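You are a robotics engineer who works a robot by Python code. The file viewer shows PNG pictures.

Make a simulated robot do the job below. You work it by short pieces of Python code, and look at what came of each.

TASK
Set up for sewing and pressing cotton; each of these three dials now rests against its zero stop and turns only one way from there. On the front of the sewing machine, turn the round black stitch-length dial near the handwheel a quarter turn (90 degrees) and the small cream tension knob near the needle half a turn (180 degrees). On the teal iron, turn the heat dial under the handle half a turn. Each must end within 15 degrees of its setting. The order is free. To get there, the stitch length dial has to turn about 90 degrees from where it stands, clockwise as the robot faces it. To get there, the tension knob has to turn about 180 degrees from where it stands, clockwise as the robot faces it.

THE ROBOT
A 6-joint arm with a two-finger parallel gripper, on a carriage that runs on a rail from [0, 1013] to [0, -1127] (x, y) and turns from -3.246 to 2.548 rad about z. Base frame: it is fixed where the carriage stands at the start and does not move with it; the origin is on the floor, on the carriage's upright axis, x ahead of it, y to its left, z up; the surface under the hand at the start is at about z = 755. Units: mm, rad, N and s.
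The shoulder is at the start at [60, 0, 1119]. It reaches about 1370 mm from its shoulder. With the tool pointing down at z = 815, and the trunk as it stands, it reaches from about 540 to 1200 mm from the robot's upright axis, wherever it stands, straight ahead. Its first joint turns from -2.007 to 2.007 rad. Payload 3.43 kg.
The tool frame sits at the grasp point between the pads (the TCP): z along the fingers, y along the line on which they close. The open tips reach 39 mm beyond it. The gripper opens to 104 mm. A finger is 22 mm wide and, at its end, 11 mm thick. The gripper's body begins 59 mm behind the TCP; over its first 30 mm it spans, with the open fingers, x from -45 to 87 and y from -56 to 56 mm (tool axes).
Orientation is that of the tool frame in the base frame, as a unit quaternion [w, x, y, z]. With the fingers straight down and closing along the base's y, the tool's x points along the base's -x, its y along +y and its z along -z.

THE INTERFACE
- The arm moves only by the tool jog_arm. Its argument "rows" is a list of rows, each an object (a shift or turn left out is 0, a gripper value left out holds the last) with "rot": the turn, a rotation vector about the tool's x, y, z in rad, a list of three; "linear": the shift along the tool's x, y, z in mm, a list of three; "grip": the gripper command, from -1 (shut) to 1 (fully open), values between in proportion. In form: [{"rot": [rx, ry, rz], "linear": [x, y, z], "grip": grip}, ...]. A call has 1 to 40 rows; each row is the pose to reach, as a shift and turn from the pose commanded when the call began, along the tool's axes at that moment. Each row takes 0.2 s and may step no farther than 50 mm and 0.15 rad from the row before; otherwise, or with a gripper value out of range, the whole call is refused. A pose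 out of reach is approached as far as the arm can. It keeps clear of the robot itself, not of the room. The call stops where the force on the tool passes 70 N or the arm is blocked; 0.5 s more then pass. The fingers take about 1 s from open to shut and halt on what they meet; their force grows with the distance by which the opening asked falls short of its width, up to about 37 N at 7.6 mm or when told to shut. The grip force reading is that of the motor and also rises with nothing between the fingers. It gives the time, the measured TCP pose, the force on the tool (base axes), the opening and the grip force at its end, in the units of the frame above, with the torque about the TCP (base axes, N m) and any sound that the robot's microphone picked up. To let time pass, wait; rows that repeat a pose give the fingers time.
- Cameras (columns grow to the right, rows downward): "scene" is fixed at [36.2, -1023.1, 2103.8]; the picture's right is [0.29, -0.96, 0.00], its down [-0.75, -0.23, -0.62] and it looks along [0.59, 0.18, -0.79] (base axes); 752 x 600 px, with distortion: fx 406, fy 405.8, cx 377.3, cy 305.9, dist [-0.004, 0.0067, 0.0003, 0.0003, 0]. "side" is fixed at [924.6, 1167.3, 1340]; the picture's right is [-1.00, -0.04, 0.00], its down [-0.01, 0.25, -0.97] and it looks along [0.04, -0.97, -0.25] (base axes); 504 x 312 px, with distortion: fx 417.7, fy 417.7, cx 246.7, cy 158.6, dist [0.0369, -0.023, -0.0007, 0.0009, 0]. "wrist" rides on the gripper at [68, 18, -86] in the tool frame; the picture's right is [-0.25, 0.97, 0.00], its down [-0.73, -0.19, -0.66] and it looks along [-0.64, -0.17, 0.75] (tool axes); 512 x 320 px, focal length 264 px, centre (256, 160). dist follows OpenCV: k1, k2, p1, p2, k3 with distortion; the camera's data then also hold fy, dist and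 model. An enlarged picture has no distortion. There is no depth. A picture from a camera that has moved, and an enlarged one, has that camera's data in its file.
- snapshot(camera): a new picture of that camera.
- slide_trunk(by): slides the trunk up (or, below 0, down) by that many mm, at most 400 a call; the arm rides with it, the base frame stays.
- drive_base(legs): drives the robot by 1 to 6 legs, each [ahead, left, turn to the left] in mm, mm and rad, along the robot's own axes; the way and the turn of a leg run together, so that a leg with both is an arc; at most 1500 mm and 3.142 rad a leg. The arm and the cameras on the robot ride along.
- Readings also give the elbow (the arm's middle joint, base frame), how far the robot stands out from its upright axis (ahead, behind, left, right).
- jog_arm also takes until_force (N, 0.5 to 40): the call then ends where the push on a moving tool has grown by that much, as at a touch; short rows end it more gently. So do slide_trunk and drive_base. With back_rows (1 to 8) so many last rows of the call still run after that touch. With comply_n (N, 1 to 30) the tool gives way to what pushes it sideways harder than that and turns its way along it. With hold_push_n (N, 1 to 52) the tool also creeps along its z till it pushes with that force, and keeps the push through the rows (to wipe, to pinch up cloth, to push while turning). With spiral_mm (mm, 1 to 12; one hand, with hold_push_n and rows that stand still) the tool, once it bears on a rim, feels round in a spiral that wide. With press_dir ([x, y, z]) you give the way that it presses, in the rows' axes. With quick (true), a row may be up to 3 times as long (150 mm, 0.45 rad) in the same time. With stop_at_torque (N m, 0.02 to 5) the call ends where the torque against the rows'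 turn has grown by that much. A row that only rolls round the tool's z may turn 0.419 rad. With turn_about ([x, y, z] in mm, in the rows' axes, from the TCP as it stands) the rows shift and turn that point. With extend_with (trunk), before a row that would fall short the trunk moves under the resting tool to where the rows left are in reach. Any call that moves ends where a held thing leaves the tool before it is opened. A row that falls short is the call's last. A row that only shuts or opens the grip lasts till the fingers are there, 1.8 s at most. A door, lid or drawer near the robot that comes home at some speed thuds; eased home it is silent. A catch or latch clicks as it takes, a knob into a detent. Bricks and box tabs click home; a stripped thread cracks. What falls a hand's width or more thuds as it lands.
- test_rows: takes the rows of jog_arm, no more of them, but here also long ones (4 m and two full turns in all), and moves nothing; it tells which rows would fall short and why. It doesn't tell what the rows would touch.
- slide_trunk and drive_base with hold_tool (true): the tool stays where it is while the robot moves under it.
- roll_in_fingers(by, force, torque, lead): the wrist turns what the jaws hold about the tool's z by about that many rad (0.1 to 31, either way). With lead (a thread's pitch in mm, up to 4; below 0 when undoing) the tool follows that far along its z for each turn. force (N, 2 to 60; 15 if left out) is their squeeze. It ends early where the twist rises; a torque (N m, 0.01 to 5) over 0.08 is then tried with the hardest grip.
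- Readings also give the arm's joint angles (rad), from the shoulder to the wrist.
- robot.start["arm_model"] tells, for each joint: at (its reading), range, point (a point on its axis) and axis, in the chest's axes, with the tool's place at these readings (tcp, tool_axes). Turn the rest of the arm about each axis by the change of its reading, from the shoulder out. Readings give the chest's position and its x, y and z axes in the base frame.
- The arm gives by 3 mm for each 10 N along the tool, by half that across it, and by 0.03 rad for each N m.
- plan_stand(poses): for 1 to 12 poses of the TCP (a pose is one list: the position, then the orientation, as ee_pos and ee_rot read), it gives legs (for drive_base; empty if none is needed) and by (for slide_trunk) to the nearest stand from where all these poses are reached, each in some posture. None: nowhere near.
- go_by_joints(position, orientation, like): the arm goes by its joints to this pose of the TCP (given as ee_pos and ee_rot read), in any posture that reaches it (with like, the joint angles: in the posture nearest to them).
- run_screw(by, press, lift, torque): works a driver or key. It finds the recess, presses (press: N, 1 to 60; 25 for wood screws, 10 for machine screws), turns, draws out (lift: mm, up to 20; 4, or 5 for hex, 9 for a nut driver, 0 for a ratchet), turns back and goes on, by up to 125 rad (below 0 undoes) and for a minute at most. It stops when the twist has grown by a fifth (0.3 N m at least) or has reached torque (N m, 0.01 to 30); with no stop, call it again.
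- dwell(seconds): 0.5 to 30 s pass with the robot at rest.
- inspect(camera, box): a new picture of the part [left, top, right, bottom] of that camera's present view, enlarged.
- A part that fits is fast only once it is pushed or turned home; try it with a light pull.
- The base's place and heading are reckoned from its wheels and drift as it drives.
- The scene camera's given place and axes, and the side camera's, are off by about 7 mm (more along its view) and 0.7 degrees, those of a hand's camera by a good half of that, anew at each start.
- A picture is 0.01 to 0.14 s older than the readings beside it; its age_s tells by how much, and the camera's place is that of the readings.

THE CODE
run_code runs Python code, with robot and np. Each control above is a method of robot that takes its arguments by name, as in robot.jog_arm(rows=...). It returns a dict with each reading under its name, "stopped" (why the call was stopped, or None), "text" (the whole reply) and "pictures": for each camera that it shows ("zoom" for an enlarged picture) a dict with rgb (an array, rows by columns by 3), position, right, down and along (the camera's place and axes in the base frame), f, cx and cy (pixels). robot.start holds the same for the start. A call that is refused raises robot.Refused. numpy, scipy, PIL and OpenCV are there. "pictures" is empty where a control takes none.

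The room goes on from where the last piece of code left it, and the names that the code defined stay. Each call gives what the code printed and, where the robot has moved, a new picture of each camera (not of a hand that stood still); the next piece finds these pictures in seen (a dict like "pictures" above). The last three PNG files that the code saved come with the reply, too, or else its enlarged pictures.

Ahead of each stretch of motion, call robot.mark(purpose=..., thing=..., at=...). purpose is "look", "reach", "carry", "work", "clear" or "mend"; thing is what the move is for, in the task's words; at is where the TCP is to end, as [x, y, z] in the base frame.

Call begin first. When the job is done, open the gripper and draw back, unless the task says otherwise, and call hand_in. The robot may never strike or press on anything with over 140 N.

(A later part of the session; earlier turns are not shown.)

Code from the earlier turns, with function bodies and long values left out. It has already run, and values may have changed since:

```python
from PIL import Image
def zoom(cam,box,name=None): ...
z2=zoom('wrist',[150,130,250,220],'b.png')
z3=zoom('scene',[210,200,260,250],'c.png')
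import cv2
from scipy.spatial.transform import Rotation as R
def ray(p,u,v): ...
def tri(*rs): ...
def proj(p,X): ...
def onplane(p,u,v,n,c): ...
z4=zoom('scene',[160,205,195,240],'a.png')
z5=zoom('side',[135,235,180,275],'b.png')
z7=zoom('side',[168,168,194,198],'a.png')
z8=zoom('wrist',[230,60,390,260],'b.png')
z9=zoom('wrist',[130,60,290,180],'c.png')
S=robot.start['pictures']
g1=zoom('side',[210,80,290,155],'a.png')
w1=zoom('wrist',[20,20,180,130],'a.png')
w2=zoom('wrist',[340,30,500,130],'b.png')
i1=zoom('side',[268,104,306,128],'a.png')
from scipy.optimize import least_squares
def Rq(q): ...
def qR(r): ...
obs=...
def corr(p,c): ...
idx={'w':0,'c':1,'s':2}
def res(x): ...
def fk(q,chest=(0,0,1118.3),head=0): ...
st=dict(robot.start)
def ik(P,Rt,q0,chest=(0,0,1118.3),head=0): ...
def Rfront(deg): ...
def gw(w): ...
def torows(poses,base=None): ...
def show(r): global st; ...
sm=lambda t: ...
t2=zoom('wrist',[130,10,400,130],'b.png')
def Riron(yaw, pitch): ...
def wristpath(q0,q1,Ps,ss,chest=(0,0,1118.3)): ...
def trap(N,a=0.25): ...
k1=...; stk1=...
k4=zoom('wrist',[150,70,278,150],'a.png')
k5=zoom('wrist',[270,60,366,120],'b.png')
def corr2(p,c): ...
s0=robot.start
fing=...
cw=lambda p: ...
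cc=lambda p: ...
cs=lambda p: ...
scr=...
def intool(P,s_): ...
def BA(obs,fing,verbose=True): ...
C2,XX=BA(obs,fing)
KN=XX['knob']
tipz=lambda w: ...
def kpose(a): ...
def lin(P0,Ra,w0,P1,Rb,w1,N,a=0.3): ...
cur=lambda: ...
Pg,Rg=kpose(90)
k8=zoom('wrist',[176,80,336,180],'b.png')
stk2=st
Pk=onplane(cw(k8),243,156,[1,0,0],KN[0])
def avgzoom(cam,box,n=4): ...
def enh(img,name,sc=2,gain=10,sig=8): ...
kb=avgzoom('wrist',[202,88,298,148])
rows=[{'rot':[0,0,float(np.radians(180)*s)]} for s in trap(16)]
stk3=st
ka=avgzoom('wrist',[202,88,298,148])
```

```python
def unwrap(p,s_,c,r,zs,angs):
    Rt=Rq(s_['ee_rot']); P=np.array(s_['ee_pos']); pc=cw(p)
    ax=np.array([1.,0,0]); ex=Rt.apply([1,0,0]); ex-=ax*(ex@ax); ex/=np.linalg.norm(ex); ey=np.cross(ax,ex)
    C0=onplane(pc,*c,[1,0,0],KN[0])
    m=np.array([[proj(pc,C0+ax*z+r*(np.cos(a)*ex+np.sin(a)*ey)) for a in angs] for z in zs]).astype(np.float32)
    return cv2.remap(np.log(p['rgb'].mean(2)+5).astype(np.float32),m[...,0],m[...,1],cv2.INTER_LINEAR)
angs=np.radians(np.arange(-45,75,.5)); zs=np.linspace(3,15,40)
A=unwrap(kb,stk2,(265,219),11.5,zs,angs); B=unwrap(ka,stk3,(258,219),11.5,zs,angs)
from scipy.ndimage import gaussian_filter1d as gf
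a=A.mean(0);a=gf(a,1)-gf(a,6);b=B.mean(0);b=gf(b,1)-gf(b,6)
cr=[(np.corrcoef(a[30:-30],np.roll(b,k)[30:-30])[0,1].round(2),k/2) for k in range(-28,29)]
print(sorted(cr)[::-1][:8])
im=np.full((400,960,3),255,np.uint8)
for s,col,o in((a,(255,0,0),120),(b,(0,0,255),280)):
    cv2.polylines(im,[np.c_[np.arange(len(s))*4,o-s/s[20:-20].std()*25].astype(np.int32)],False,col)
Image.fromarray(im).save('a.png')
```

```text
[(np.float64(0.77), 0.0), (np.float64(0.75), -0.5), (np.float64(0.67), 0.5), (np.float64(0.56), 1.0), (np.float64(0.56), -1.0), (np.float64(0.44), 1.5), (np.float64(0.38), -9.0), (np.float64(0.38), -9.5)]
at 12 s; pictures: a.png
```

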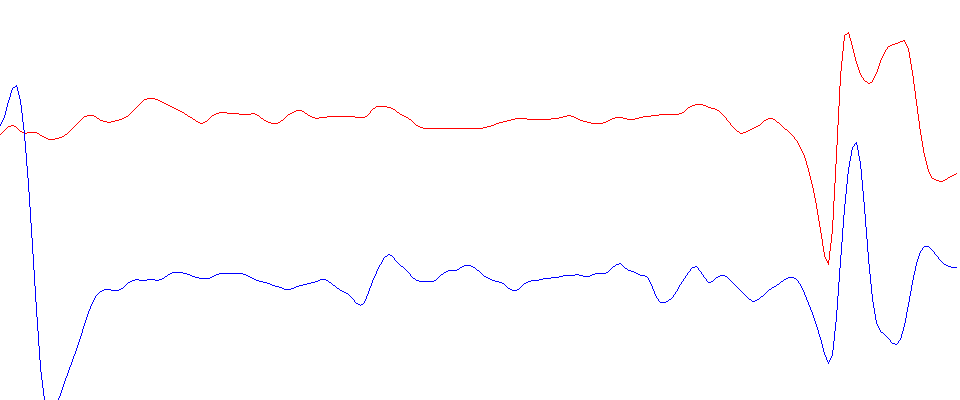

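```python
def face(p,s_,c,rot=0,n=200,half=12):
    Rt=Rq(s_['ee_rot']); pc=cw(p)
    ax=np.array([1.,0,0]); ex=Rt.apply([np.cos(rot),np.sin(rot),0]); ex-=ax*(ex@ax); ex/=np.linalg.norm(ex); ey=np.cross(ax,ex)
    C0=onplane(pc,*c,[1,0,0],KN[0]); g=np.linspace(-half,half,n); U,V=np.meshgrid(g,g)
    rr=np.hypot(U,V); Pw=C0+U[...,None]*ey-V[...,None]*ex+ax*np.clip((rr-8)*0.45,0,3)[...,None]
    d=Pw-pc['position']; z=d@pc['along']
    return cv2.remap(np.log(p['rgb'].mean(2)+5).astype(np.float32),(pc['cx']+pc['f']*(d@pc['right'])/z).astype(np.float32),(pc['cy']+pc['f']*(d@pc['down'])/z).astype(np.float32),cv2.INTER_LINEAR),rr
def hp(F,m,s1=.8,s2=3):
    m=m.astype(np.float32); G=lambda s:cv2.GaussianBlur(F*m,(0,0),s)/(cv2.GaussianBlur(m,(0,0),s)+1e-6)
    return (G(s1)-G(s2))*m
Fa,rr=face(kb,stk2,(265,219)); m=(rr>8.4)&(rr<10.6); Ha=np.clip(hp(Fa,m),-.02,.02)
cr=[]
for d in range(-180,180,2):
    Fb,_=face(ka,stk3,(258,219),np.radians(d)); Hb=np.clip(hp(Fb,m),-.02,.02); cr.append((round(float(np.corrcoef(Ha[m],Hb[m])[0,1]),2),d))
print(sorted(cr)[::-1][:10])
Hb=hp(face(ka,stk3,(258,219))[0],m)
Image.fromarray(cv2.resize(np.clip(128+np.hstack([Ha,Hb])*5000,0,255).astype(np.uint8),None,fx=3,fy=3)).save('a.png')
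A2=A[:,30:190];B2=B[:,30:190]; one=np.ones_like(A2)
HA=hp(A2,one,1,4);HB=hp(B2,one,1,4)
print(sorted([(round(float(np.corrcoef(HA[:,15:-15].ravel(),np.roll(HB,k,1)[:,15:-15].ravel())[0,1]),2),k/2) for k in range(-30,31)])[::-1][:6])
Image.fromarray(cv2.resize(np.clip(128+np.vstack([HA/HA.std(),HB/HB.std()])*50,0,255).astype(np.uint8),None,fx=5,fy=5)).save('b.png')
```

```text
[(0.14, 10), (0.13, 8), (0.13, 4), (0.13, 2), (0.12, 12), (0.12, 6), (0.12, 0), (0.11, 14), (0.11, -2), (0.1, 16)]
[(0.06, -10.5), (0.05, -10.0), (0.05, -11.0), (0.04, -9.5), (0.04, -11.5), (0.02, -9.0)]
at 12 s; pictures: a.png, b.png
```

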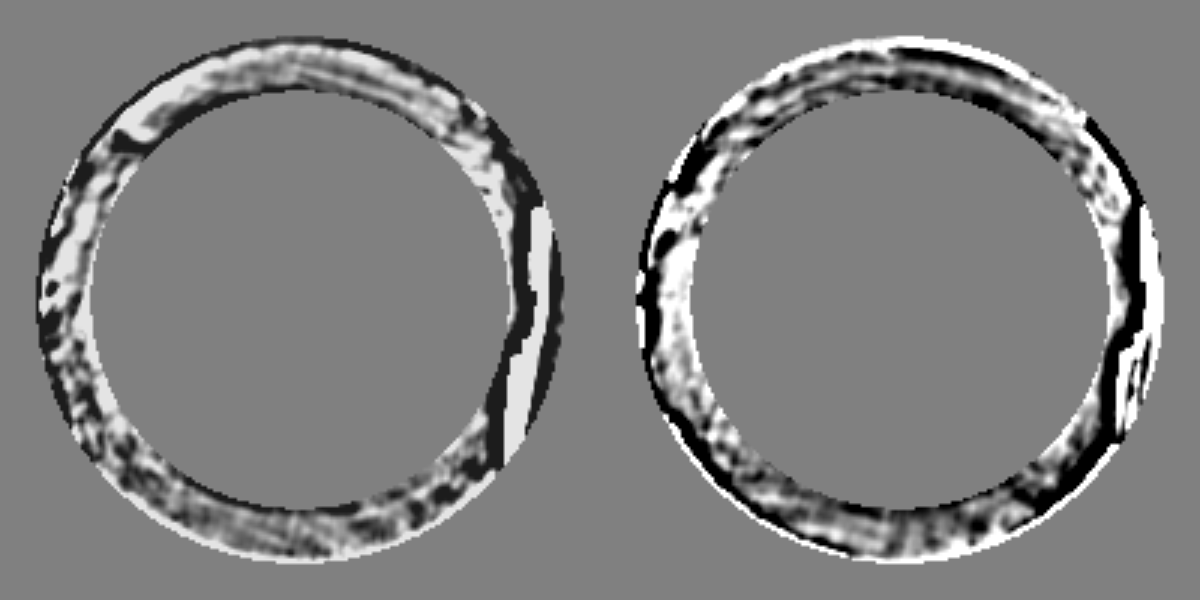

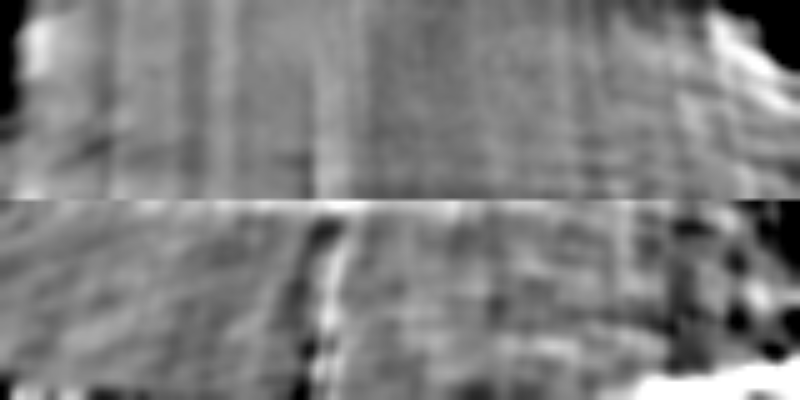

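```python
DL=(XX['1']+XX['4'])/2; print(DL)
def bez(pts,s):
    p=[np.array(a,float) for a in pts]
    while len(p)>1: p=[a+(b-a)*s for a,b in zip(p,p[1:])]
    return p[0]
P0,Ra=cur()
Pc=P0-[40,0,-2]
robot.mark(purpose='clear',thing='tension knob',at=[float(a) for a in Pc])
show(robot.jog_arm(rows=torows([(P0,Ra,34)]+lin(P0,Ra,34,Pc,Ra,34,4))))
P0,Ra=cur(); Rd=Rfront(-110); Pd=DL-[30+32,0,0]
d=(Ra.inv()*Rd).as_rotvec()
poses=[(bez([P0,P0+[-15,-60,25],Pd+[-25,30,0],Pd],s),Ra*R.from_rotvec(d*s),34+(60-34)*s) for s in trap(13,.3)]
t=robot.test_rows(rows=torows(poses+[(DL-[20,0,0],Rd,None),(DL-[20,0,0],Rfront(-18),None)]))['text']; print(t)
if t.startswith('every'):
    robot.mark(purpose='reach',thing='stitch-length dial',at=[float(a) for a in DL-[20,0,0]])
    show(robot.jog_arm(rows=torows(poses))); std1=st
    d1=zoom('wrist',[176,45,336,145],'a.png'); d2=zoom('side',[168,163,228,208],'b.png')
    k11=zoom('side',[135,235,180,275]); k12=zoom('scene',[160,205,195,240])
    up=lambda a,s:cv2.resize(a,(500,400),interpolation=cv2.INTER_CUBIC)
    Image.fromarray(np.vstack([np.hstack([up(p['rgb'][110:214,220:350],4) for p in (z5,k11)]),np.hstack([up(p['rgb'][172:316,260:440],4) for p in (z4,k12)])])).save('c.png')
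```

```text
[1164.7913  -32.8276  941.2   ]
{'stopped': None, 'time': 13.1, 'ee_pos': [1092.2, 275.9, 865.2], 'ee_rot': [0.487, 0.509, 0.514, 0.49], 'contact_force': [0.4, 0.1, 0.4], 'ft_torque': [0.02, -0.01, 0.03], 'grip_width': 34.5, 'grip_force': 0.1, 'joint angles': [-0.325, 1.248, 0.0, 1.56, 0.342, -1.21, 1.457]}
["joints allow a turn about the tool's z of: [1.396, -4.363]"]
every row is in reach
{'stopped': None, 'time': 16.0, 'ee_pos': [1100.7, -35.3, 942.5], 'ee_rot': [0.583, 0.405, 0.577, 0.405], 'contact_force': [0.4, 0.0, 1.1], 'ft_torque': [-0.01, 0.01, 0.03], 'grip_width': 60.1, 'grip_force': 0.1, 'joint angles': [0.04, 1.138, 0.0, 1.702, -0.038, -1.276, 1.23]}
["joints allow a turn about the tool's z of: [1.745, -4.189]"]
at 16 s; pictures: scene, wrist, side, a.png, b.png, c.png
```

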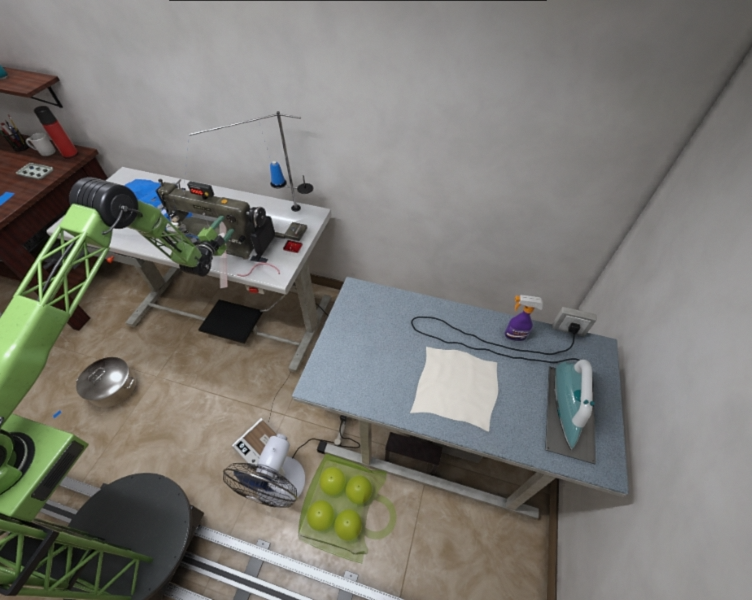

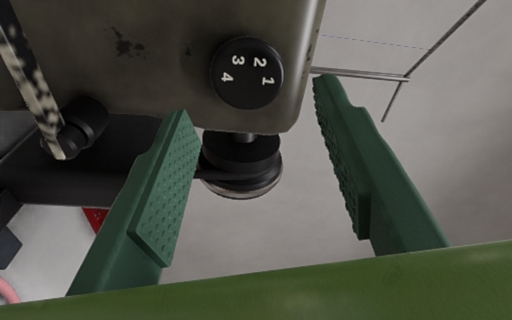

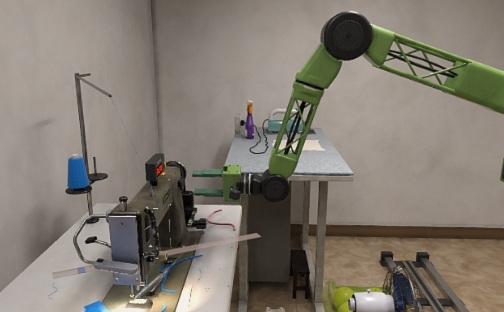

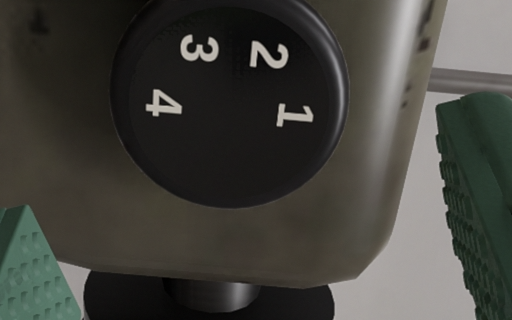

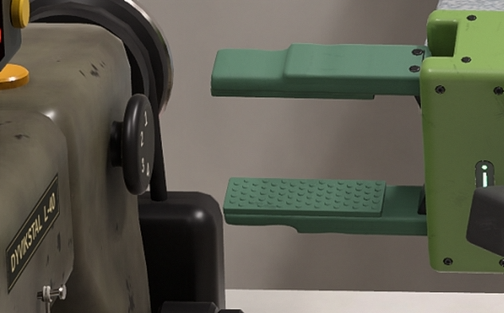

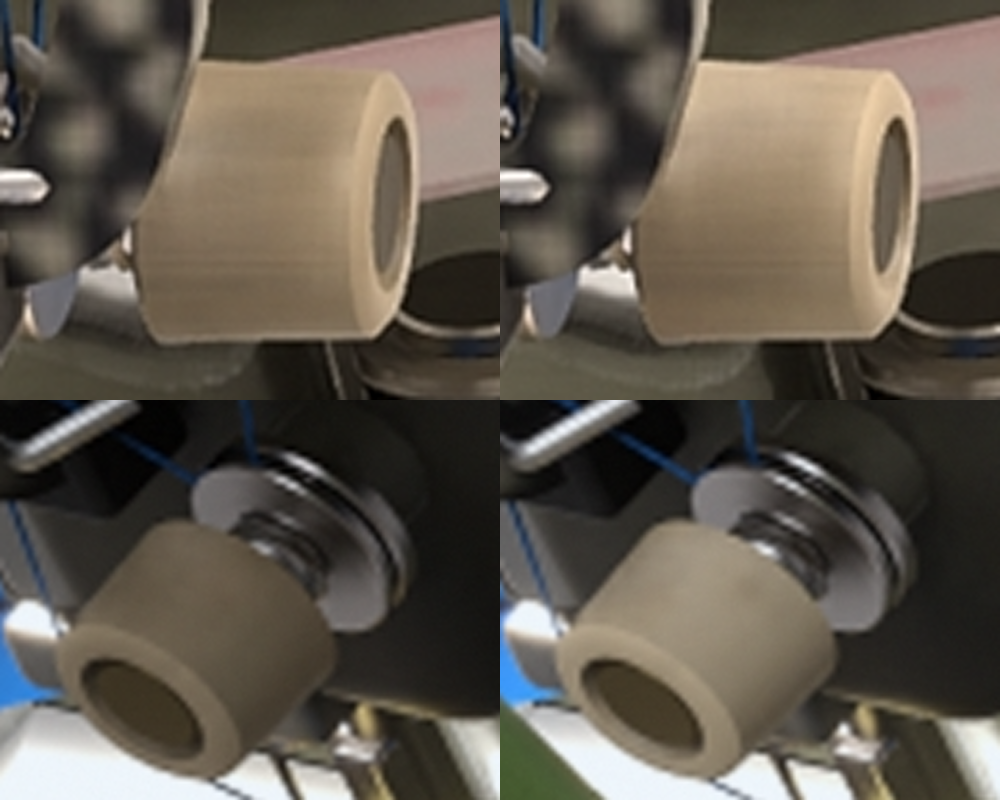

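```python
d1=zoom('wrist',[168,25,328,125],'a.png')
def digits(p,xpl,cor=cw,th=130):
    g=p['rgb'].astype(float).mean(2); n,lab,stt,cen=cv2.connectedComponentsWithStats((g>th).astype(np.uint8))
    out=[]
    for i in range(1,n):
        P=onplane(cor(p),*cen[i],[1,0,0],xpl)
        if stt[i,4]>40 and np.linalg.norm((P-DL)[1:])<16: out.append(P)
    return np.array(out)
D0=digits(d1,DL[0]); print(D0, [np.linalg.norm(D0[i]-D0[j]).round(2) for i in range(4) for j in range(i)])
print([intool(p,st) for p in D0])
print('scene digits',digits(z3,DL[0],cc))
print('fk',fk(st['joint angles'],st['chest position'])[0])
Pc_,Rc_=cur()
print('tips side',[proj(cs(d2),Pc_+Rc_.apply([sx*10.7,sy*30.9,tipz(60)])).round(0) for sx,sy in [(1,1),(1,-1),(-1,-1)]], d2['f']/1250)
print('dial side', [onplane(cs(z7),u,v,[0,1,0],DL[1]) for u,v in [(259,89),(259,239),(220,130),(220,198)]], onplane(cs(z7),235,170,[0,1,0],DL[1]+19),onplane(cs(z7),216,168,[0,1,0],DL[1]+10))
```

```text
[[1164.8  -20.6  932.7]
 [1164.8  -20.5  944.8]
 [1164.8  -31.1  926.8]
 [1164.8  -31.   950.7]] [np.float64(12.1), np.float64(12.04), np.float64(20.89), np.float64(20.79), np.float64(12.04), np.float64(23.9)]
[array([17.6, -4.4, 64. ]), array([13.5,  6.9, 64. ]), array([  9.8, -13.6,  64. ]), array([ 1.7,  8.9, 64.1])]
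scene digits [[1164.8  -32.5  952.9]
 [1164.8  -21.9  947.2]
 [1164.8  -22.2  935.3]
 [1164.8  -32.6  929.5]]
fk [1100.6022  -34.0227  941.5062]
tips side [array([211.,  97.]), array([223., 210.]), array([230., 179.])] 2.32488
dial side [array([1167.4,  -32.8,  963.8]), array([1169.4,  -32.8,  918. ]), array([1179.4,  -32.8,  951.3]), array([1180.3,  -32.8,  930.6])] [1171.5  -13.8  945.4] [1178.9  -22.8  943. ]
at 16 s; pictures: a.png
```

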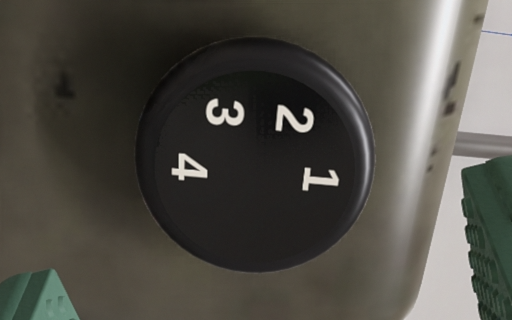

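```python
for p,s_ in((z2,s0),(k1,stk1),(k8,stk2),(ka,stk3),(d1,std1)):
    Ri=Rq(s_['ee_rot']).inv(); print(intool(p['position'],s_),Ri.apply(p['right']),Ri.apply(p['along']), fk(s_['joint angles'],s_['chest position'])[0]-s_['ee_pos'], (Ri*fk(s_['joint angles'])[1]).as_rotvec())
def digpx(p,cor,th=130):
    g=p['rgb'].astype(float).mean(2); n,lab,stt,cen=cv2.connectedComponentsWithStats((g>th).astype(np.uint8))
    return [cen[i]+.5 for i in range(1,n) if stt[i,4]>15 and np.linalg.norm((onplane(cor(p),*cen[i],[1,0,0],DL[0])-DL)[1:])<17]
print(digpx(d1,cw),digpx(z2,cw),digpx(z3,cc))
d3=zoom('wrist',[140,90,236,150],'a.png'); d4=zoom('wrist',[280,55,376,115],'b.png'); d5=zoom('scene',[195,205,250,255],'c.png')
```

```text
[ 66.1  17.4 -87.1] [-0.2521  0.9677 -0.0012] [-0.6351 -0.1644  0.7547] [ 1.0825 -0.5738  0.1703] [-0.002  -0.0007 -0.0001]
[ 68.2  19.2 -85.2] [-0.2532  0.9675 -0.001 ] [-0.6362 -0.1657  0.7535] [ 0.2301 -0.9055 -0.2488] [ 0.0012 -0.0016 -0.0008]
[ 67.8  18.2 -86.1] [-0.2524  0.9676 -0.0007] [-0.6366 -0.1656  0.7533] [ 0.3456 -1.3132 -0.8071] [-0.0009  0.0002 -0.0008]
[ 68.8  15.6 -85.1] [-0.2538  0.9673 -0.0008] [-0.6358 -0.1663  0.7537] [-0.3429 -0.2169 -1.4724] [-0.0004 -0.0017  0.0008]
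[ 70.   18.  -86.2] [-0.2517  0.9678 -0.0014] [-0.6368 -0.1644  0.7532] [-0.0978  1.2773 -0.9938] [-0.0002  0.0013 -0.0006]
[array([224.6779, 114.0455]), array([293.9032, 119.6601]), array([188.9248, 168.6111]), array([319.4536, 179.6257])] [array([248.5   , 148.7812]), array([268.9783, 153.8333]), array([264.9507, 173.7535]), array([239.3689, 188.1721])] [array([313.8281, 203.5469]), array([291.9795, 210.2397]), array([301.911 , 236.2808]), array([331.9805, 254.4091])]
at 16 s; pictures: a.png, b.png, c.png
```

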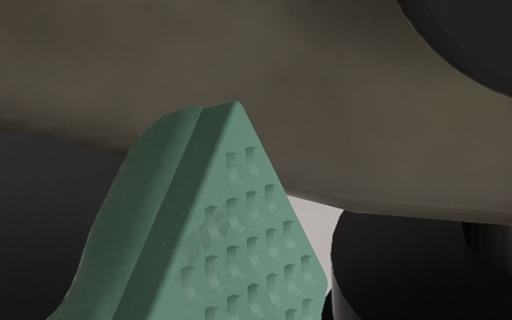

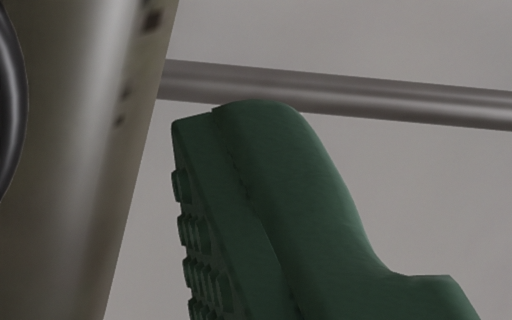

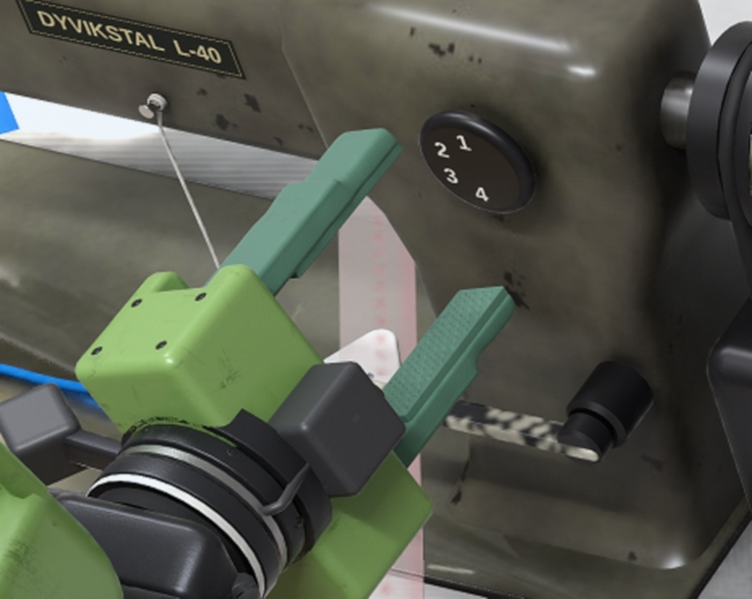

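```python
CAMP=np.array([68.,17.8,-86.]); CAMR=R.from_matrix(np.array([[-0.2526,0.9676,0],np.cross([-0.6361,-0.1660,0.7536],[-0.2526,0.9676,0]),[-0.6361,-0.1660,0.7536]]).T)
def fused(s_):
    h=s_['robot x, y, heading'][2]*0
    M=np.array(s_['chest axes']); h=np.arctan2(M[0][1],M[0][0])
    p,r,_=fk(s_['joint angles'],s_['chest position'],h); r2=Rq(s_['ee_rot'])
    return .65*p+.35*np.array(s_['ee_pos']), r*R.from_rotvec(.4*(r.inv()*r2).as_rotvec())
def wpic(p,T):
    q=dict(p); q['position']=T[0]+T[1].apply(CAMP); q['right'],q['down'],q['along']=(T[1]*CAMR).as_matrix().T; return q
states=[s0,stk1,stk2,stk3,std1]
for i,ps in enumerate([(z2,z8,z9,w1,w2,t2),(k1,k4,k5),(k8,kb),(ka,),(d1,d3,d4)]):
    for p in ps: p['si']=i
for n,uv in zip('3241',digpx(d1,cw)): obs[n]=obs[n][:3]+[('w',d1,*uv)]
obs['knob']=obs['knob'][:4]+[('w',kb,265,219),('w',ka,258,219)]
obs['hook']=obs['hook'][1:]
fing+=[('w',d3,238,100,std1,1,-1),('w',d3,328,284,std1,-1,-1),('w',d4,171,122,std1,1,1),('w',kb,103,102,stk2,1,-1),('w',kb,361,38,stk2,1,1),
('s',d2,212,96,std1,1,1),('s',d2,224,210,std1,1,-1),('s',d2,228,178,std1,-1,-1),('c',d5,459,290,std1,1,-1),('c',d5,503,286,std1,-1,-1)]
scr+=[('c',d5,136,302,std1,1,1,1),('c',d5,201,296,std1,-1,1,1),('c',d5,96,351,std1,1,1,0),('c',d5,162,344,std1,-1,1,0),('s',d2,466,59,std1,1,1,1),('s',d2,471,18,std1,-1,1,1)]
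sidx=lambda s_:[i for i,a in enumerate(states) if a is s_][0]
def BA2():
    names=list(obs); ns=len(states); n0=26+6*ns; F=[fused(a) for a in states]
    X0=np.array([XX[n] if n in XX else tri(*[ray(p,u,v) for c,p,u,v in obs[n]])[0] for n in names])
    def poses_(x): return [(f[0]+e[:3],f[1]*R.from_rotvec(e[3:])) for f,e in zip(F,x[26:n0].reshape(-1,6))]
    def res(x):
        C=x[:18].reshape(3,6); g=x[18:26]; X=x[n0:].reshape(-1,3); o=[]; T=poses_(x); cache={}
        def cam(c,p):
            if id(p) not in cache: cache[id(p)]=corr2(wpic(p,T[p['si']]) if c=='w' else p,C[idx[c]])
            return cache[id(p)]
        for n,P in zip(names,X):
            for c,p,u,v in obs[n]:
                o+=list((proj(cam(c,p),P)-[u,v])/np.hypot(1.,p['f']*0.2/np.linalg.norm(P-p['position'])))
        for c,p,u,v,s_,sx,sy in fing:
            t=T[sidx(s_)]; P=t[0]+t[1].apply([sx*(11+g[0]),sy*(s_['grip_width']/2+g[1]),39+g[2]+g[7]*(s_['grip_width']-104)])
            o+=list((proj(cam(c,p),P)-[u,v])/np.hypot(1.5,p['f']*0.4/np.linalg.norm(P-p['position'])))
        for c,p,u,v,s_,sx,sy,fr in scr:
            t=T[sidx(s_)]; P=t[0]+t[1].apply([sx*(15+g[3]),sy*(56+g[4]),-70+g[5] if fr else -95+g[6]])
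            o+=list((proj(cam(c,p),P)-[u,v])/1.)
        for i,s in enumerate([.55,1,1]):
            o+=list(C[i,:3]/(np.array([5,5,10])*s))+list(C[i,3:]/(0.009*s))
        o+=list(g/[1,3,1.5,10,10,10,10,.3])
        o+=list((x[26:n0].reshape(-1,6)/[.6,.6,.6,.0012,.0012,.0012]).ravel())
        return np.array(o)
    x0=np.r_[C2.ravel(),[0,.8,-1,0,0,-9,-9,.14],np.zeros(6*ns),X0.ravel()]
    sol=least_squares(res,x0,x_scale='jac',loss='soft_l1',f_scale=1.5,max_nfev=15)
    sd=np.sqrt(np.diag(np.linalg.inv(sol.jac.T@sol.jac)))
    X=dict(zip(names,sol.x[n0:].reshape(-1,3)))
    print(sol.x[:18].reshape(3,6),sol.x[18:26]); print(sd[:6],sd[18:26]); print(sol.x[26:n0].reshape(-1,6)); print(np.abs(sol.fun).max(),sol.fun.std())
    return sol.x[:18].reshape(3,6),X,poses_(sol.x),sol.x[18:26]
C2,XX,TT,GG=BA2()
for n in ['1','2','3','4','knob','ib1','ib2','is1','is2']: print(n,XX[n].round(1))
DL=(XX['1']+XX['4'])/2
tl=lambda P,T:T[1].inv().apply(P-T[0]).round(2)
print(tl(DL,TT[4]),tl(XX['knob'],TT[2]),tl(XX['knob'],TT[3]))
```

```text
[[ 1.4763 -0.5628  4.8017  0.0037  0.0035  0.0034]
 [-2.7591  2.715   3.4333 -0.0094  0.0106  0.0004]
 [ 0.5663  5.2846  2.004   0.0002  0.0014  0.0009]] [-0.3596  0.9016  0.2057  0.      0.1273 -8.9194 -8.2887  0.1805]
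[0.328  0.6889 0.6928 0.0027 0.002  0.0019] [0.1494 0.1669 0.68   0.1236 0.3595 0.6645 0.6862 0.0083]
[[-0.0354  0.1256  0.0291 -0.0009  0.0006 -0.0001]
 [-0.0744  0.0532 -0.4195  0.0006 -0.     -0.0002]
 [-0.1105  0.1733 -0.0096 -0.     -0.      0.    ]
 [-0.0937 -0.232   0.2427 -0.     -0.      0.    ]
 [ 0.3767 -0.1626  0.2284  0.0003  0.0001  0.0001]]
2.1548808443894494 0.47540926487485613
1 [1164.5  -32.2  951.3]
2 [1164.4  -21.7  945.6]
3 [1164.4  -21.7  933.6]
4 [1164.5  -32.2  927.9]
knob [1148.8  275.   861.9]
ib1 [  710.3 -1479.6   971.2]
ib2 [  711.  -1496.3   970.4]
is1 [  893.3 -1421.2   824.1]
is2 [  599.5 -1420.8   825.2]
[ 3.53 -1.79 63.44] [ 0.76  0.27 16.16] [ 0.54 -0.38 16.71]
at 16 s; pictures: none, as the robot has not moved
```

```python
tipz=lambda w:39.2+0.18*(w-104)
dv=np.array([3.53,-1.79,63.44+9-tipz(43)])
rows=[{'linear':[float(a) for a in dv*s],'grip':gw(60-5*s)} for s in trap(6,.3)]
rows.append({'linear':rows[-1]['linear'],'grip':gw(37)})
show(robot.jog_arm(rows=rows)); std2=st
d6=zoom('wrist',[168,70,328,170],'a.png'); d7=zoom('side',[168,163,228,208],'b.png')
```

```text
{'stopped': None, 'time': 18.3, 'ee_pos': [1146.0, -31.0, 939.7], 'ee_rot': [0.582, 0.404, 0.578, 0.404], 'contact_force': [2.2, 1.0, 3.2], 'ft_torque': [0.0, 0.14, 0.01], 'grip_width': 43.9, 'grip_force': 28.9, 'joint angles': [0.035, 1.169, 0.0, 1.578, -0.033, -1.182, 1.232]}
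["joints allow a turn about the tool's z of: [1.745, -4.189]"]
at 18 s; pictures: scene, wrist, side, a.png, b.png
```

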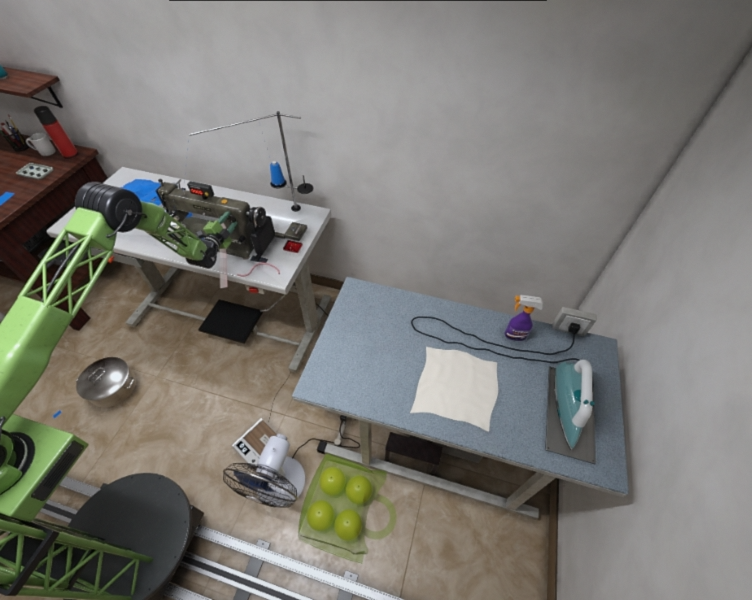

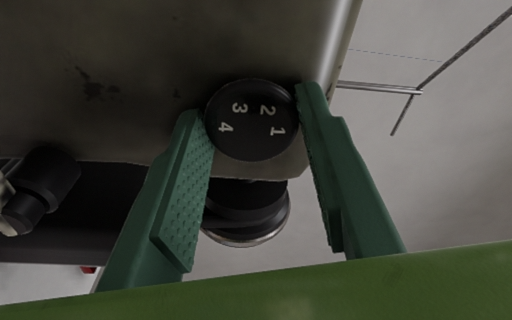

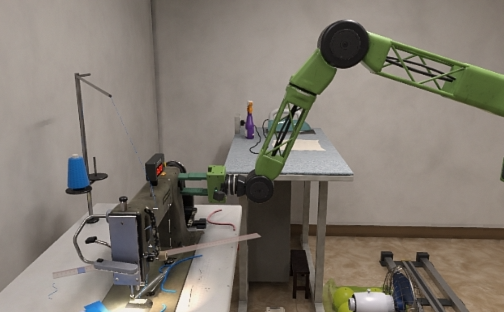

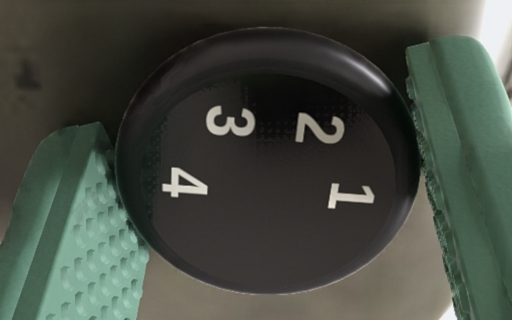

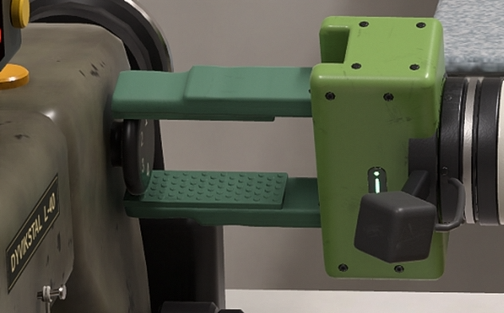

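```python
robot.mark(purpose='work',thing='stitch-length dial',at=st['ee_pos'])
show(robot.jog_arm(rows=[{'rot':[0,0,float(np.radians(90.5)*s)]} for s in trap(9)],stop_at_torque=0.8)); std3=st
d8=zoom('wrist',[168,70,328,170],'a.png'); d9=zoom('scene',[210,200,260,250],'b.png')
W=lambda p,s_:cw(wpic(p,fused(s_)))
for p,s_ in((d1,std1),(d6,std2),(d8,std3)):
    D=digits(p,DL[0],lambda p:W(p,s_)); print(D-DL)
```

```text
{'stopped': None, 'time': 20.4, 'ee_pos': [1146.0, -31.3, 940.0], 'ee_rot': [0.125, 0.694, 0.12, 0.699], 'contact_force': [1.3, -0.2, 3.1], 'ft_torque': [-0.03, -0.01, 0.35], 'grip_width': 43.9, 'grip_force': 29.2, 'joint angles': [0.037, 1.169, 0.0, 1.578, -0.037, -1.183, 2.808]}
["joints allow a turn about the tool's z of: [0.175, -5.76]"]
[[  0.0158  10.4998  -6.2985]
 [  0.0158  10.5998   5.7015]
 [  0.0158   0.0998 -12.0985]
 [  0.0158   0.1998  11.5015]]
[[  0.0158  10.5998  -5.7985]
 [  0.0158  10.7998   6.3015]
 [  0.0158   0.1998 -11.5985]
 [  0.0158   0.2998  12.0015]]
[[  0.0158   5.6998  10.3015]
 [  0.0158  -6.3002  10.4015]
 [  0.0158  11.5998  -0.0985]
 [  0.0158 -11.9002  -0.0985]]
at 20 s; pictures: scene, wrist, side, a.png, b.png
```

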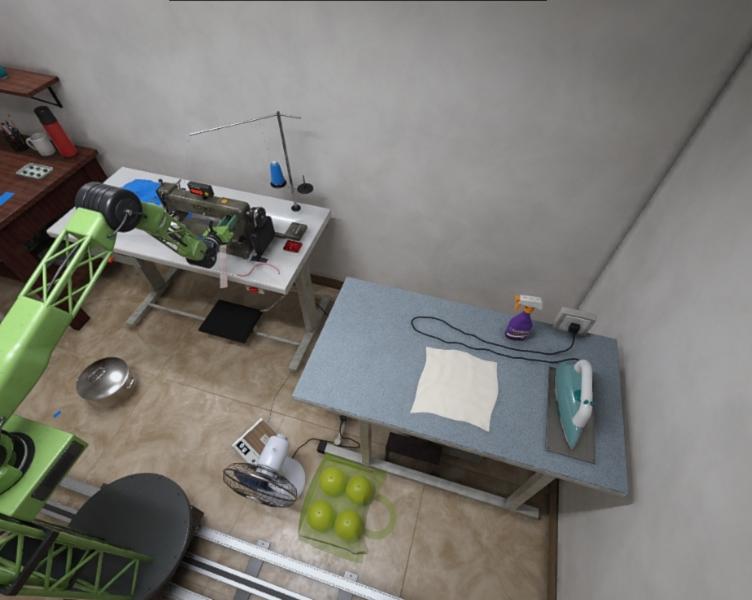

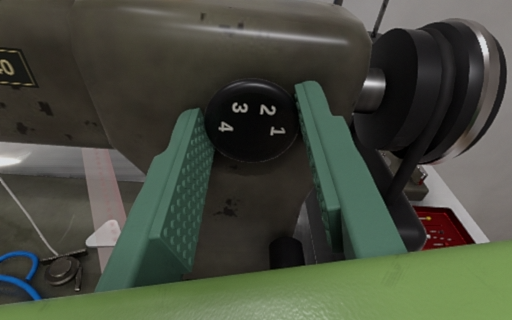

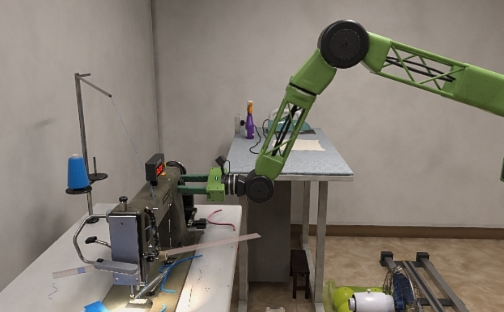

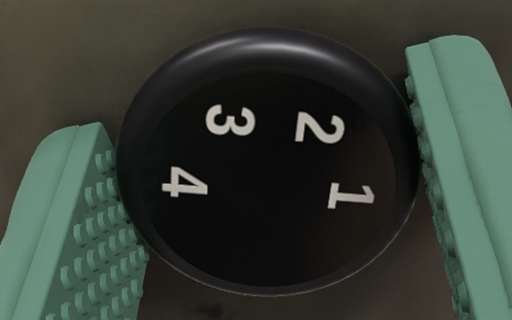

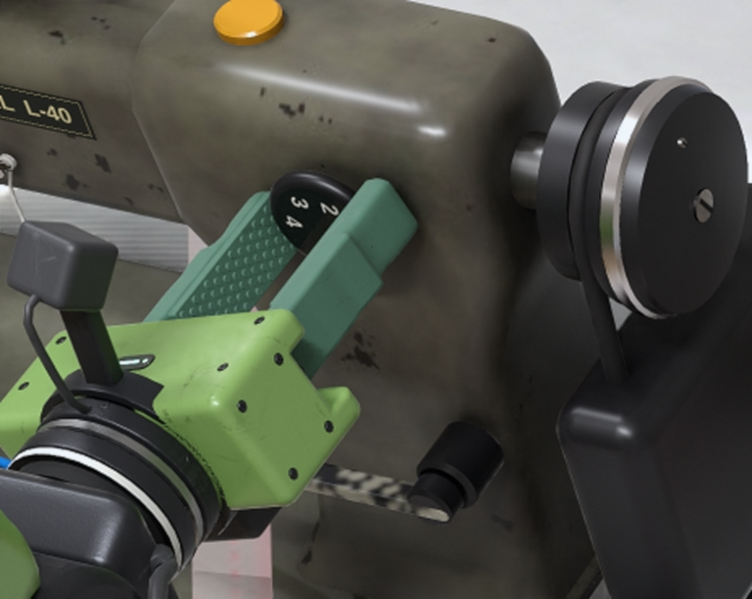

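```python
b1=zoom('scene',[490,285,560,345],'a.png')
yi=-1488
print([onplane(cs(i1),u,v,[0,1,0],yi) for u,v in [(217,195),(301,195),(259,186),(259,200),(259,122),(86,195),(8,195),(84,160),(100,130),(125,115),(372,132),(382,160),(388,200),(468,210)]])
print('near base',onplane(cs(i1),259,207,[0,1,0],yi+20),onplane(cs(i1),150,209,[0,1,0],yi+25))
ID=np.array([766.,yi,903.])
for zc_ in (1118.3,1000):
 for yc in (-600,-700,-800):
  for a in (-40,-30,20,25,30):
    Rt=Riron(a,10)
    q,c=ik(ID-Rt.apply([-9,0,22]),Rt,[.6,1.2,0,1.5,.7,-1,2.4],chest=(0,yc,zc_)); print(zc_,yc,a,q.round(2),round(c,6),fk(q,(0,yc,zc_))[2][5].round(0))
```

```text
[array([  786.5, -1488. ,   903.1]), array([  745.5, -1488. ,   903.3]), array([  766.1, -1488. ,   907.6]), array([  766. , -1488. ,   900.7]), array([  766.9, -1488. ,   939.1]), array([  850.6, -1488. ,   902.7]), array([  888.8, -1488. ,   902.5]), array([  851.9, -1488. ,   920. ]), array([  844.3, -1488. ,   934.8]), array([  832.2, -1488. ,   942.2]), array([  711.8, -1488. ,   934.5]), array([  706.5, -1488. ,   920.8]), array([  703. , -1488. ,   901.1]), array([  663.9, -1488. ,   896.4])]
near base [  767.1 -1468.    900.6] [  820.1 -1463.    900.1]
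1118.3 -600 -40 [ 0.69  1.46  0.    0.63  1.72 -1.49  2.09] 0.0 [  915. -1311.   953.]
1118.3 -600 -30 [ 0.7   1.37  0.    0.88  1.6  -1.33  2.24] 0.0 [  882. -1288.   953.]
1118.3 -600 20 [ 0.82  1.19  0.    1.46  0.5  -0.94  2.91] 0.0 [  687. -1271.   953.]
1118.3 -600 25 [ 0.84  1.18  0.    1.48  0.36 -0.94  2.97] 0.0 [  668. -1278.   953.]
1118.3 -600 30 [ 0.86  1.18  0.    1.49  0.23 -0.93  3.04] 0.0 [  650. -1288.   953.]
1118.3 -700 -40 [ 0.62  1.34  0.    0.98  1.75 -1.51  2.32] 0.0 [  915. -1311.   953.]
1118.3 -700 -30 [ 0.62  1.28  0.    1.15  1.61 -1.38  2.42] 0.0 [  882. -1288.   953.]
1118.3 -700 20 [ 0.74  1.13  0.    1.65  0.54 -1.09  2.96] 0.0 [  687. -1271.   953.]
1118.3 -700 25 [ 0.76  1.13  0.    1.68  0.42 -1.09  3.  ] 0.0 [  668. -1278.   953.]
1118.3 -700 30 [ 0.78  1.12  0.    1.69  0.3  -1.08  3.05] 0.0 [  650. -1288.   953.]
1118.3 -800 -40 [ 0.54  1.26  0.    1.2   1.8  -1.53  2.48] 0.0 [  915. -1311.   953.]
1118.3 -800 -30 [ 0.54  1.22  0.    1.34  1.66 -1.42  2.55] 0.0 [  882. -1288.   953.]
1118.3 -800 20 [ 0.64  1.1   0.    1.82  0.61 -1.21  3.01] 0.0 [  687. -1271.   953.]
1118.3 -800 25 [ 0.67  1.09  0.    1.84  0.49 -1.21  3.04] 0.0 [  668. -1278.   953.]
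1118.3 -800 30 [ 0.69  1.09  0.    1.86  0.38 -1.22  3.07] 0.0 [  650. -1288.   953.]
1000 -600 -40 [ 0.69  1.33  0.    0.72  1.73 -1.5   2.04] 0.0 [  915. -1311.   953.]
1000 -600 -30 [ 0.7   1.24  0.    0.94  1.62 -1.33  2.16] 0.0 [  882. -1288.   953.]
1000 -600 20 [ 0.82  1.04  0.    1.5   0.54 -0.86  2.84] 0.0 [  687. -1271.   953.]
1000 -600 25 [ 0.84  1.04  0.    1.52  0.39 -0.84  2.92] 0.0 [  668. -1278.   953.]
1000 -600 30 [ 0.86  1.03  0.    1.53  0.25 -0.83  3.01] 0.0 [  650. -1288.   953.]
1000 -700 -40 [ 0.62  1.21  0.    1.03  1.76 -1.52  2.24] 0.0 [  915. -1311.   953.]
1000 -700 -30 [ 0.62  1.15  0.    1.2   1.63 -1.38  2.33] 0.0 [  882. -1288.   953.]
1000 -700 20 [ 0.74  0.98  0.    1.69  0.58 -0.99  2.89] 0.0 [  687. -1271.   953.]
1000 -700 25 [ 0.76  0.98  0.    1.72  0.45 -0.98  2.95] 0.0 [  668. -1278.   953.]
1000 -700 30 [ 0.78  0.97  0.    1.73  0.32 -0.98  3.01] 0.0 [  650. -1288.   953.]
1000 -800 -40 [ 0.54  1.13  0.    1.25  1.81 -1.55  2.39] 0.0 [  915. -1311.   953.]
1000 -800 -30 [ 0.54  1.08  0.    1.38  1.67 -1.43  2.46] 0.0 [  882. -1288.   953.]
1000 -800 20 [ 0.64  0.94  0.    1.86  0.64 -1.11  2.93] 0.0 [  687. -1271.   953.]
1000 -800 25 [ 0.67  0.93  0.    1.88  0.52 -1.11  2.98] 0.0 [  668. -1278.   953.]
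1000 -800 30 [ 0.69  0.93  0.    1.9   0.4  -1.11  3.02] 0.0 [  650. -1288.   953.]
at 20 s; pictures: a.png
```

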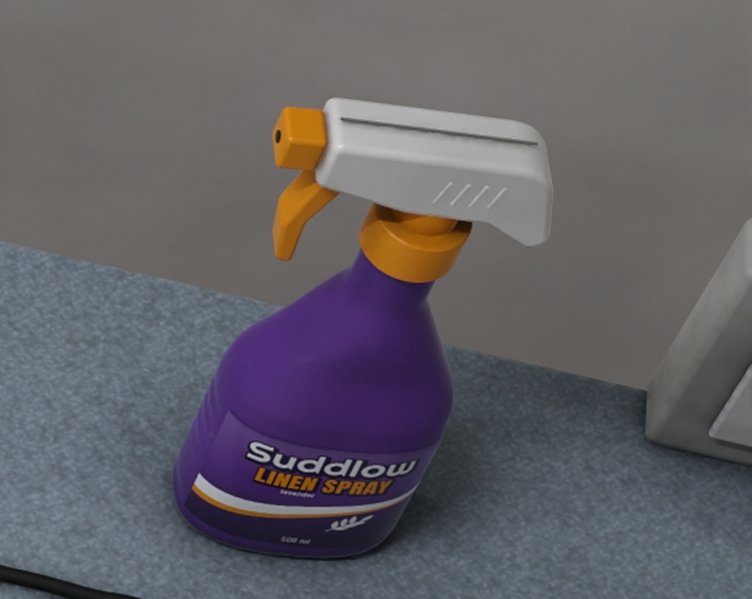

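```python
print('nozzle',tri(ray(cc(b1),278,136),ray(cs(g1),257,97)))
print('base',[onplane(cc(b1),u,v,[0,0,1],821) for u,v in [(176,495),(220,540),(290,554),(370,548)]])
print('wrist housing',[onplane(cs(S['side']),u,v,[0,1,0],104+45) for u,v in [(222,39),(258,39),(240,22)]])
sc=cc(S['scene'])
print('fan',[onplane(sc,u,v,[0,0,1],z) for u,v,z in [(260,505,300),(260,505,200),(262,490,0)]],'disc',onplane(sc,150,474,[0,0,1],150),'bag',onplane(sc,330,555,[0,0,1],0))
# travel pose (before the drive) = pre-grasp pose at the iron, shifted back along the rail
YC=-620
Rt=Riron(22,10); Pi=ID-Rt.apply([-10,0,22+75])+[0,0,10]; Ptr=Pi-[0,YC,0]; print(Pi,Ptr)
P0,Ra=fused(st); P1=P0-[45,0,0]
d=(Ra.inv()*Rt).as_rotvec(); print(np.linalg.norm(d))
q=np.array(st['joint angles'])
for s in trap(24,.25):
    P=bez([P1,P1+[-160,-20,30],Ptr+[0,350,60],Ptr],s); Rr=Ra*R.from_rotvec(d*s)
    q,c=ik(P,Rr,q); pts=fk(q)[2]; print(P.round(0),q.round(2),pts[5].round(0),pts[3].round(0))
```

```text
nozzle (array([  991.2, -1228.7,  1034.8]), [0.1, 0.1])
base [array([  994.1, -1248.6,   821. ]), array([  978.3, -1266.6,   821. ]), array([  979.7, -1292.4,   821. ]), array([  991.2, -1321. ,   821. ])]
wrist housing [array([1021.4,  149. , 1356.9]), array([ 937.1,  149. , 1356.8]), array([ 979. ,  149. , 1394.5])]
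fan [array([ 254.4, -473.5,  300. ]), array([ 266.5, -443.1,  200. ]), array([ 353.9, -361.3,    0. ])] disc [245.8 112.7 150. ] bag [ 196.1 -771.1    0. ]
[  730.8657 -1401.0395   939.692 ] [ 730.8657 -781.0395  939.692 ]
1.2663770445449027
[1099.  -33.  940.] [ 0.04  1.14  0.    1.71 -0.03 -1.28  2.8 ] [885. -31. 939.] [ 706.  -24. 1365.]
[1092.  -34.  942.] [ 0.03  1.13  0.    1.72 -0.01 -1.29  2.8 ] [878. -28. 940.] [ 704.  -22. 1368.]
[1081.  -37.  944.] [ 0.03  1.13  0.    1.75  0.02 -1.32  2.8 ] [867. -25. 942.] [ 702.  -20. 1374.]
[1065.  -43.  947.] [ 0.03  1.11  0.    1.79  0.07 -1.35  2.81] [852. -23. 945.] [ 699.  -18. 1381.]
[1044.  -53.  950.] [ 0.03  1.1   0.    1.84  0.12 -1.38  2.82] [832. -23. 948.] [ 696.  -19. 1390.]
[1018.  -70.  955.] [ 0.04  1.08  0.    1.9   0.17 -1.43  2.84] [808. -27. 953.] [ 691.  -23. 1400.]
[990. -95. 959.] [ 0.05  1.07  0.    1.96  0.22 -1.47  2.86] [783. -37. 958.] [ 686.  -32. 1410.]
[ 962. -124.  963.] [ 0.08  1.05  0.    2.02  0.26 -1.5   2.89] [760. -53. 963.] [ 681.  -47. 1419.]
[ 934. -158.  967.] [ 0.11  1.04  0.    2.07  0.3  -1.53  2.92] [737. -73. 968.] [ 676.  -67. 1426.]
[ 907. -196.  970.] [ 0.15  1.03  0.    2.11  0.32 -1.56  2.95] [716. -99. 972.] [ 669.  -92. 1432.]
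[ 881. -238.  972.] [ 0.2   1.02  0.    2.14  0.34 -1.57  2.98] [ 697. -128.  976.] [ 661. -121. 1437.]
[ 856. -283.  974.] [ 0.26  1.02  0.    2.16  0.35 -1.58  3.01] [ 679. -162.  980.] [ 651. -154. 1442.]
[ 833. -331.  974.] [ 0.32  1.01  0.    2.17  0.35 -1.57  3.03] [ 664. -199.  984.] [ 639. -190. 1445.]
[ 811. -382.  974.] [ 0.38  1.01  0.    2.17  0.35 -1.55  3.05] [ 652. -239.  986.] [ 624. -228. 1447.]
[ 791. -436.  973.] [ 0.45  1.01  0.    2.15  0.35 -1.52  3.06] [ 642. -283.  988.] [ 607. -265. 1449.]
[ 774. -491.  971.] [ 0.52  1.01  0.    2.12  0.35 -1.47  3.06] [ 635. -329.  989.] [ 588. -302. 1448.]
[ 759. -548.  967.] [ 0.58  1.01  0.    2.07  0.35 -1.41  3.07] [ 631. -377.  989.] [ 569. -336. 1445.]
[ 747. -605.  963.] [ 0.64  1.02  0.    2.    0.36 -1.34  3.06] [ 631. -427.  988.] [ 551. -367. 1439.]
[ 739. -659.  957.] [ 0.69  1.04  0.    1.93  0.38 -1.27  3.05] [ 634. -474.  986.] [ 536. -393. 1430.]
[ 734. -703.  952.] [ 0.73  1.05  0.    1.86  0.4  -1.21  3.04] [ 638. -514.  983.] [ 525. -413. 1420.]
[ 732. -737.  947.] [ 0.75  1.07  0.    1.8   0.42 -1.15  3.02] [ 643. -545.  981.] [ 518. -428. 1410.]
[ 731. -762.  943.] [ 0.77  1.08  0.    1.75  0.44 -1.12  3.  ] [ 648. -567.  979.] [ 514. -438. 1402.]
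[ 731. -776.  941.] [ 0.78  1.09  0.    1.72  0.45 -1.09  2.99] [ 651. -581.  978.] [ 511. -444. 1397.]
[ 731. -781.  940.] [ 0.78  1.09  0.    1.71  0.46 -1.08  2.99] [ 652. -585.  977.] [ 511. -446. 1395.]
at 20 s; pictures: none, as the robot has not moved
```

```python
f4=zoom('side',[320,240,470,312],'a.png'); f5=zoom('scene',[60,420,330,600],'b.png')
```

```text
at 20 s; pictures: a.png, b.png
```

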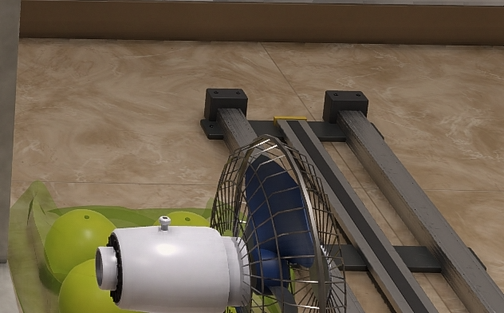

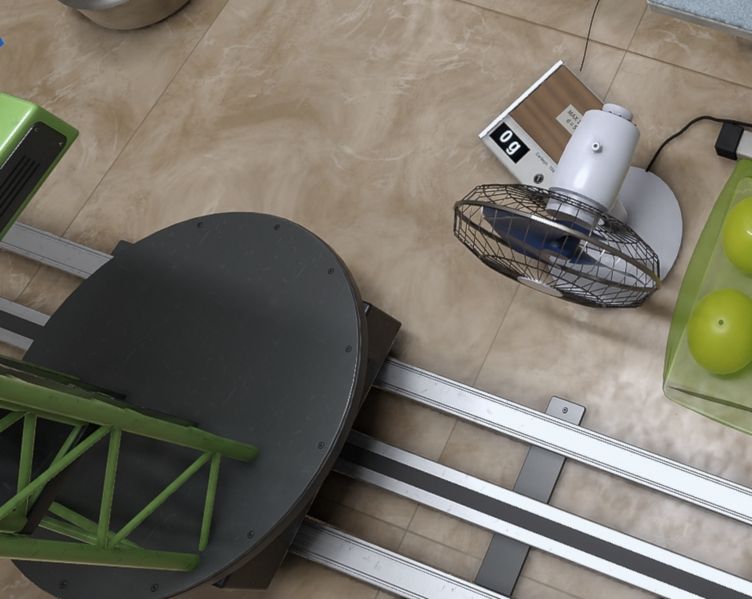

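```python
print('fan knob',tri(ray(cs(f4),165,218),ray(cc(f5),596,147)))
print('fan back',tri(ray(cs(f4),98,268),ray(cc(f5),617,110)))
print('fan front',tri(ray(cs(f4),343,285),ray(cc(f5),541,287)))
print('fan base',[onplane(cc(f5),u,v,[0,0,1],10) for u,v in [(645,168),(681,220),(664,275),(672,190),(676,255)]])
for z in (100,150,200,250):
    P=np.array([onplane(cc(f5),u,v,[0,0,1],z) for u,v in [(240,212),(320,240),(360,330),(340,450),(260,550),(110,260),(30,348)]])
    s=np.linalg.lstsq(np.c_[2*P[:,:2],np.ones(len(P))],(P[:,:2]**2).sum(1),rcond=None)[0]; print(z,s[:2],np.sqrt(s[2]+s[:2]@s[:2]))
print('bag',[onplane(sc,u,v,[0,0,1],z) for u,v in [(299,537),(366,556),(300,530)] for z in (0,100)])
print('plate',onplane(cc(f5),401,324,[0,0,1],110),'rail',onplane(cc(f5),500,393,[0,0,1],50))
```

```text
fan knob (array([ 465.6, -444. ,  339.7]), [0.3, 0.3])
fan back (array([ 547.1, -429.7,  275. ]), [1.4, 1.4])
fan front (array([ 257.9, -426. ,  265. ]), [13.5, 13.5])
fan base [array([ 537.1, -437.1,   10. ]), array([ 472.6, -534.6,   10. ]), array([ 380.8, -542. ,   10. ]), array([ 515.5, -499.1,   10. ]), array([ 416.5, -549. ,   10. ])]
100 [-9.0195 81.1132] 270.82114030747243
150 [-7.9203 53.5509] 264.05502746359684
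200 [-6.852  26.0379] 257.3008655299367
250 [-5.6838 -1.5098] 250.51298827283452
bag [array([ 221.2, -611.8,    0. ]), array([ 212.4, -631.3,  100. ]), array([ 238.4, -925. ,    0. ]), array([ 228.7, -929.5,  100. ]), array([ 248.5, -605. ,    0. ]), array([ 238.3, -624.8,  100. ])]
plate [ 176.9 -193.9  110. ] rail [ 138.7 -372.    50. ]
at 20 s; pictures: none, as the robot has not moved
```

```python
f6=zoom('side',[345,262,425,312],'a.png'); f7=zoom('scene',[215,430,315,512],'b.png'); f8=zoom('scene',[150,470,230,570],'c.png')
for ya in (-36,24):
    Rt=Riron(ya,10); print(robot.plan_stand(poses=[[*map(float,ID-Rt.apply([-9,0,22])),*qR(Rt)]])['text'])
print(robot.plan_stand(poses=[[*map(float,ID-Riron(ya,10).apply([-9,0,22])),*qR(Riron(ya,10))] for ya in (-36,0,24)])['text'])
```

```text
legs: [[0.2, -974.8, 0.0]]
by: 0.0
legs: [[0.1, -599.8, 0.0], [0.0, 0.0, -0.524]]
by: 0.0
legs: [[0.3, -1049.8, 0.0]]
by: 0.0
at 20 s; pictures: scene, wrist, side, a.png, b.png, c.png
```

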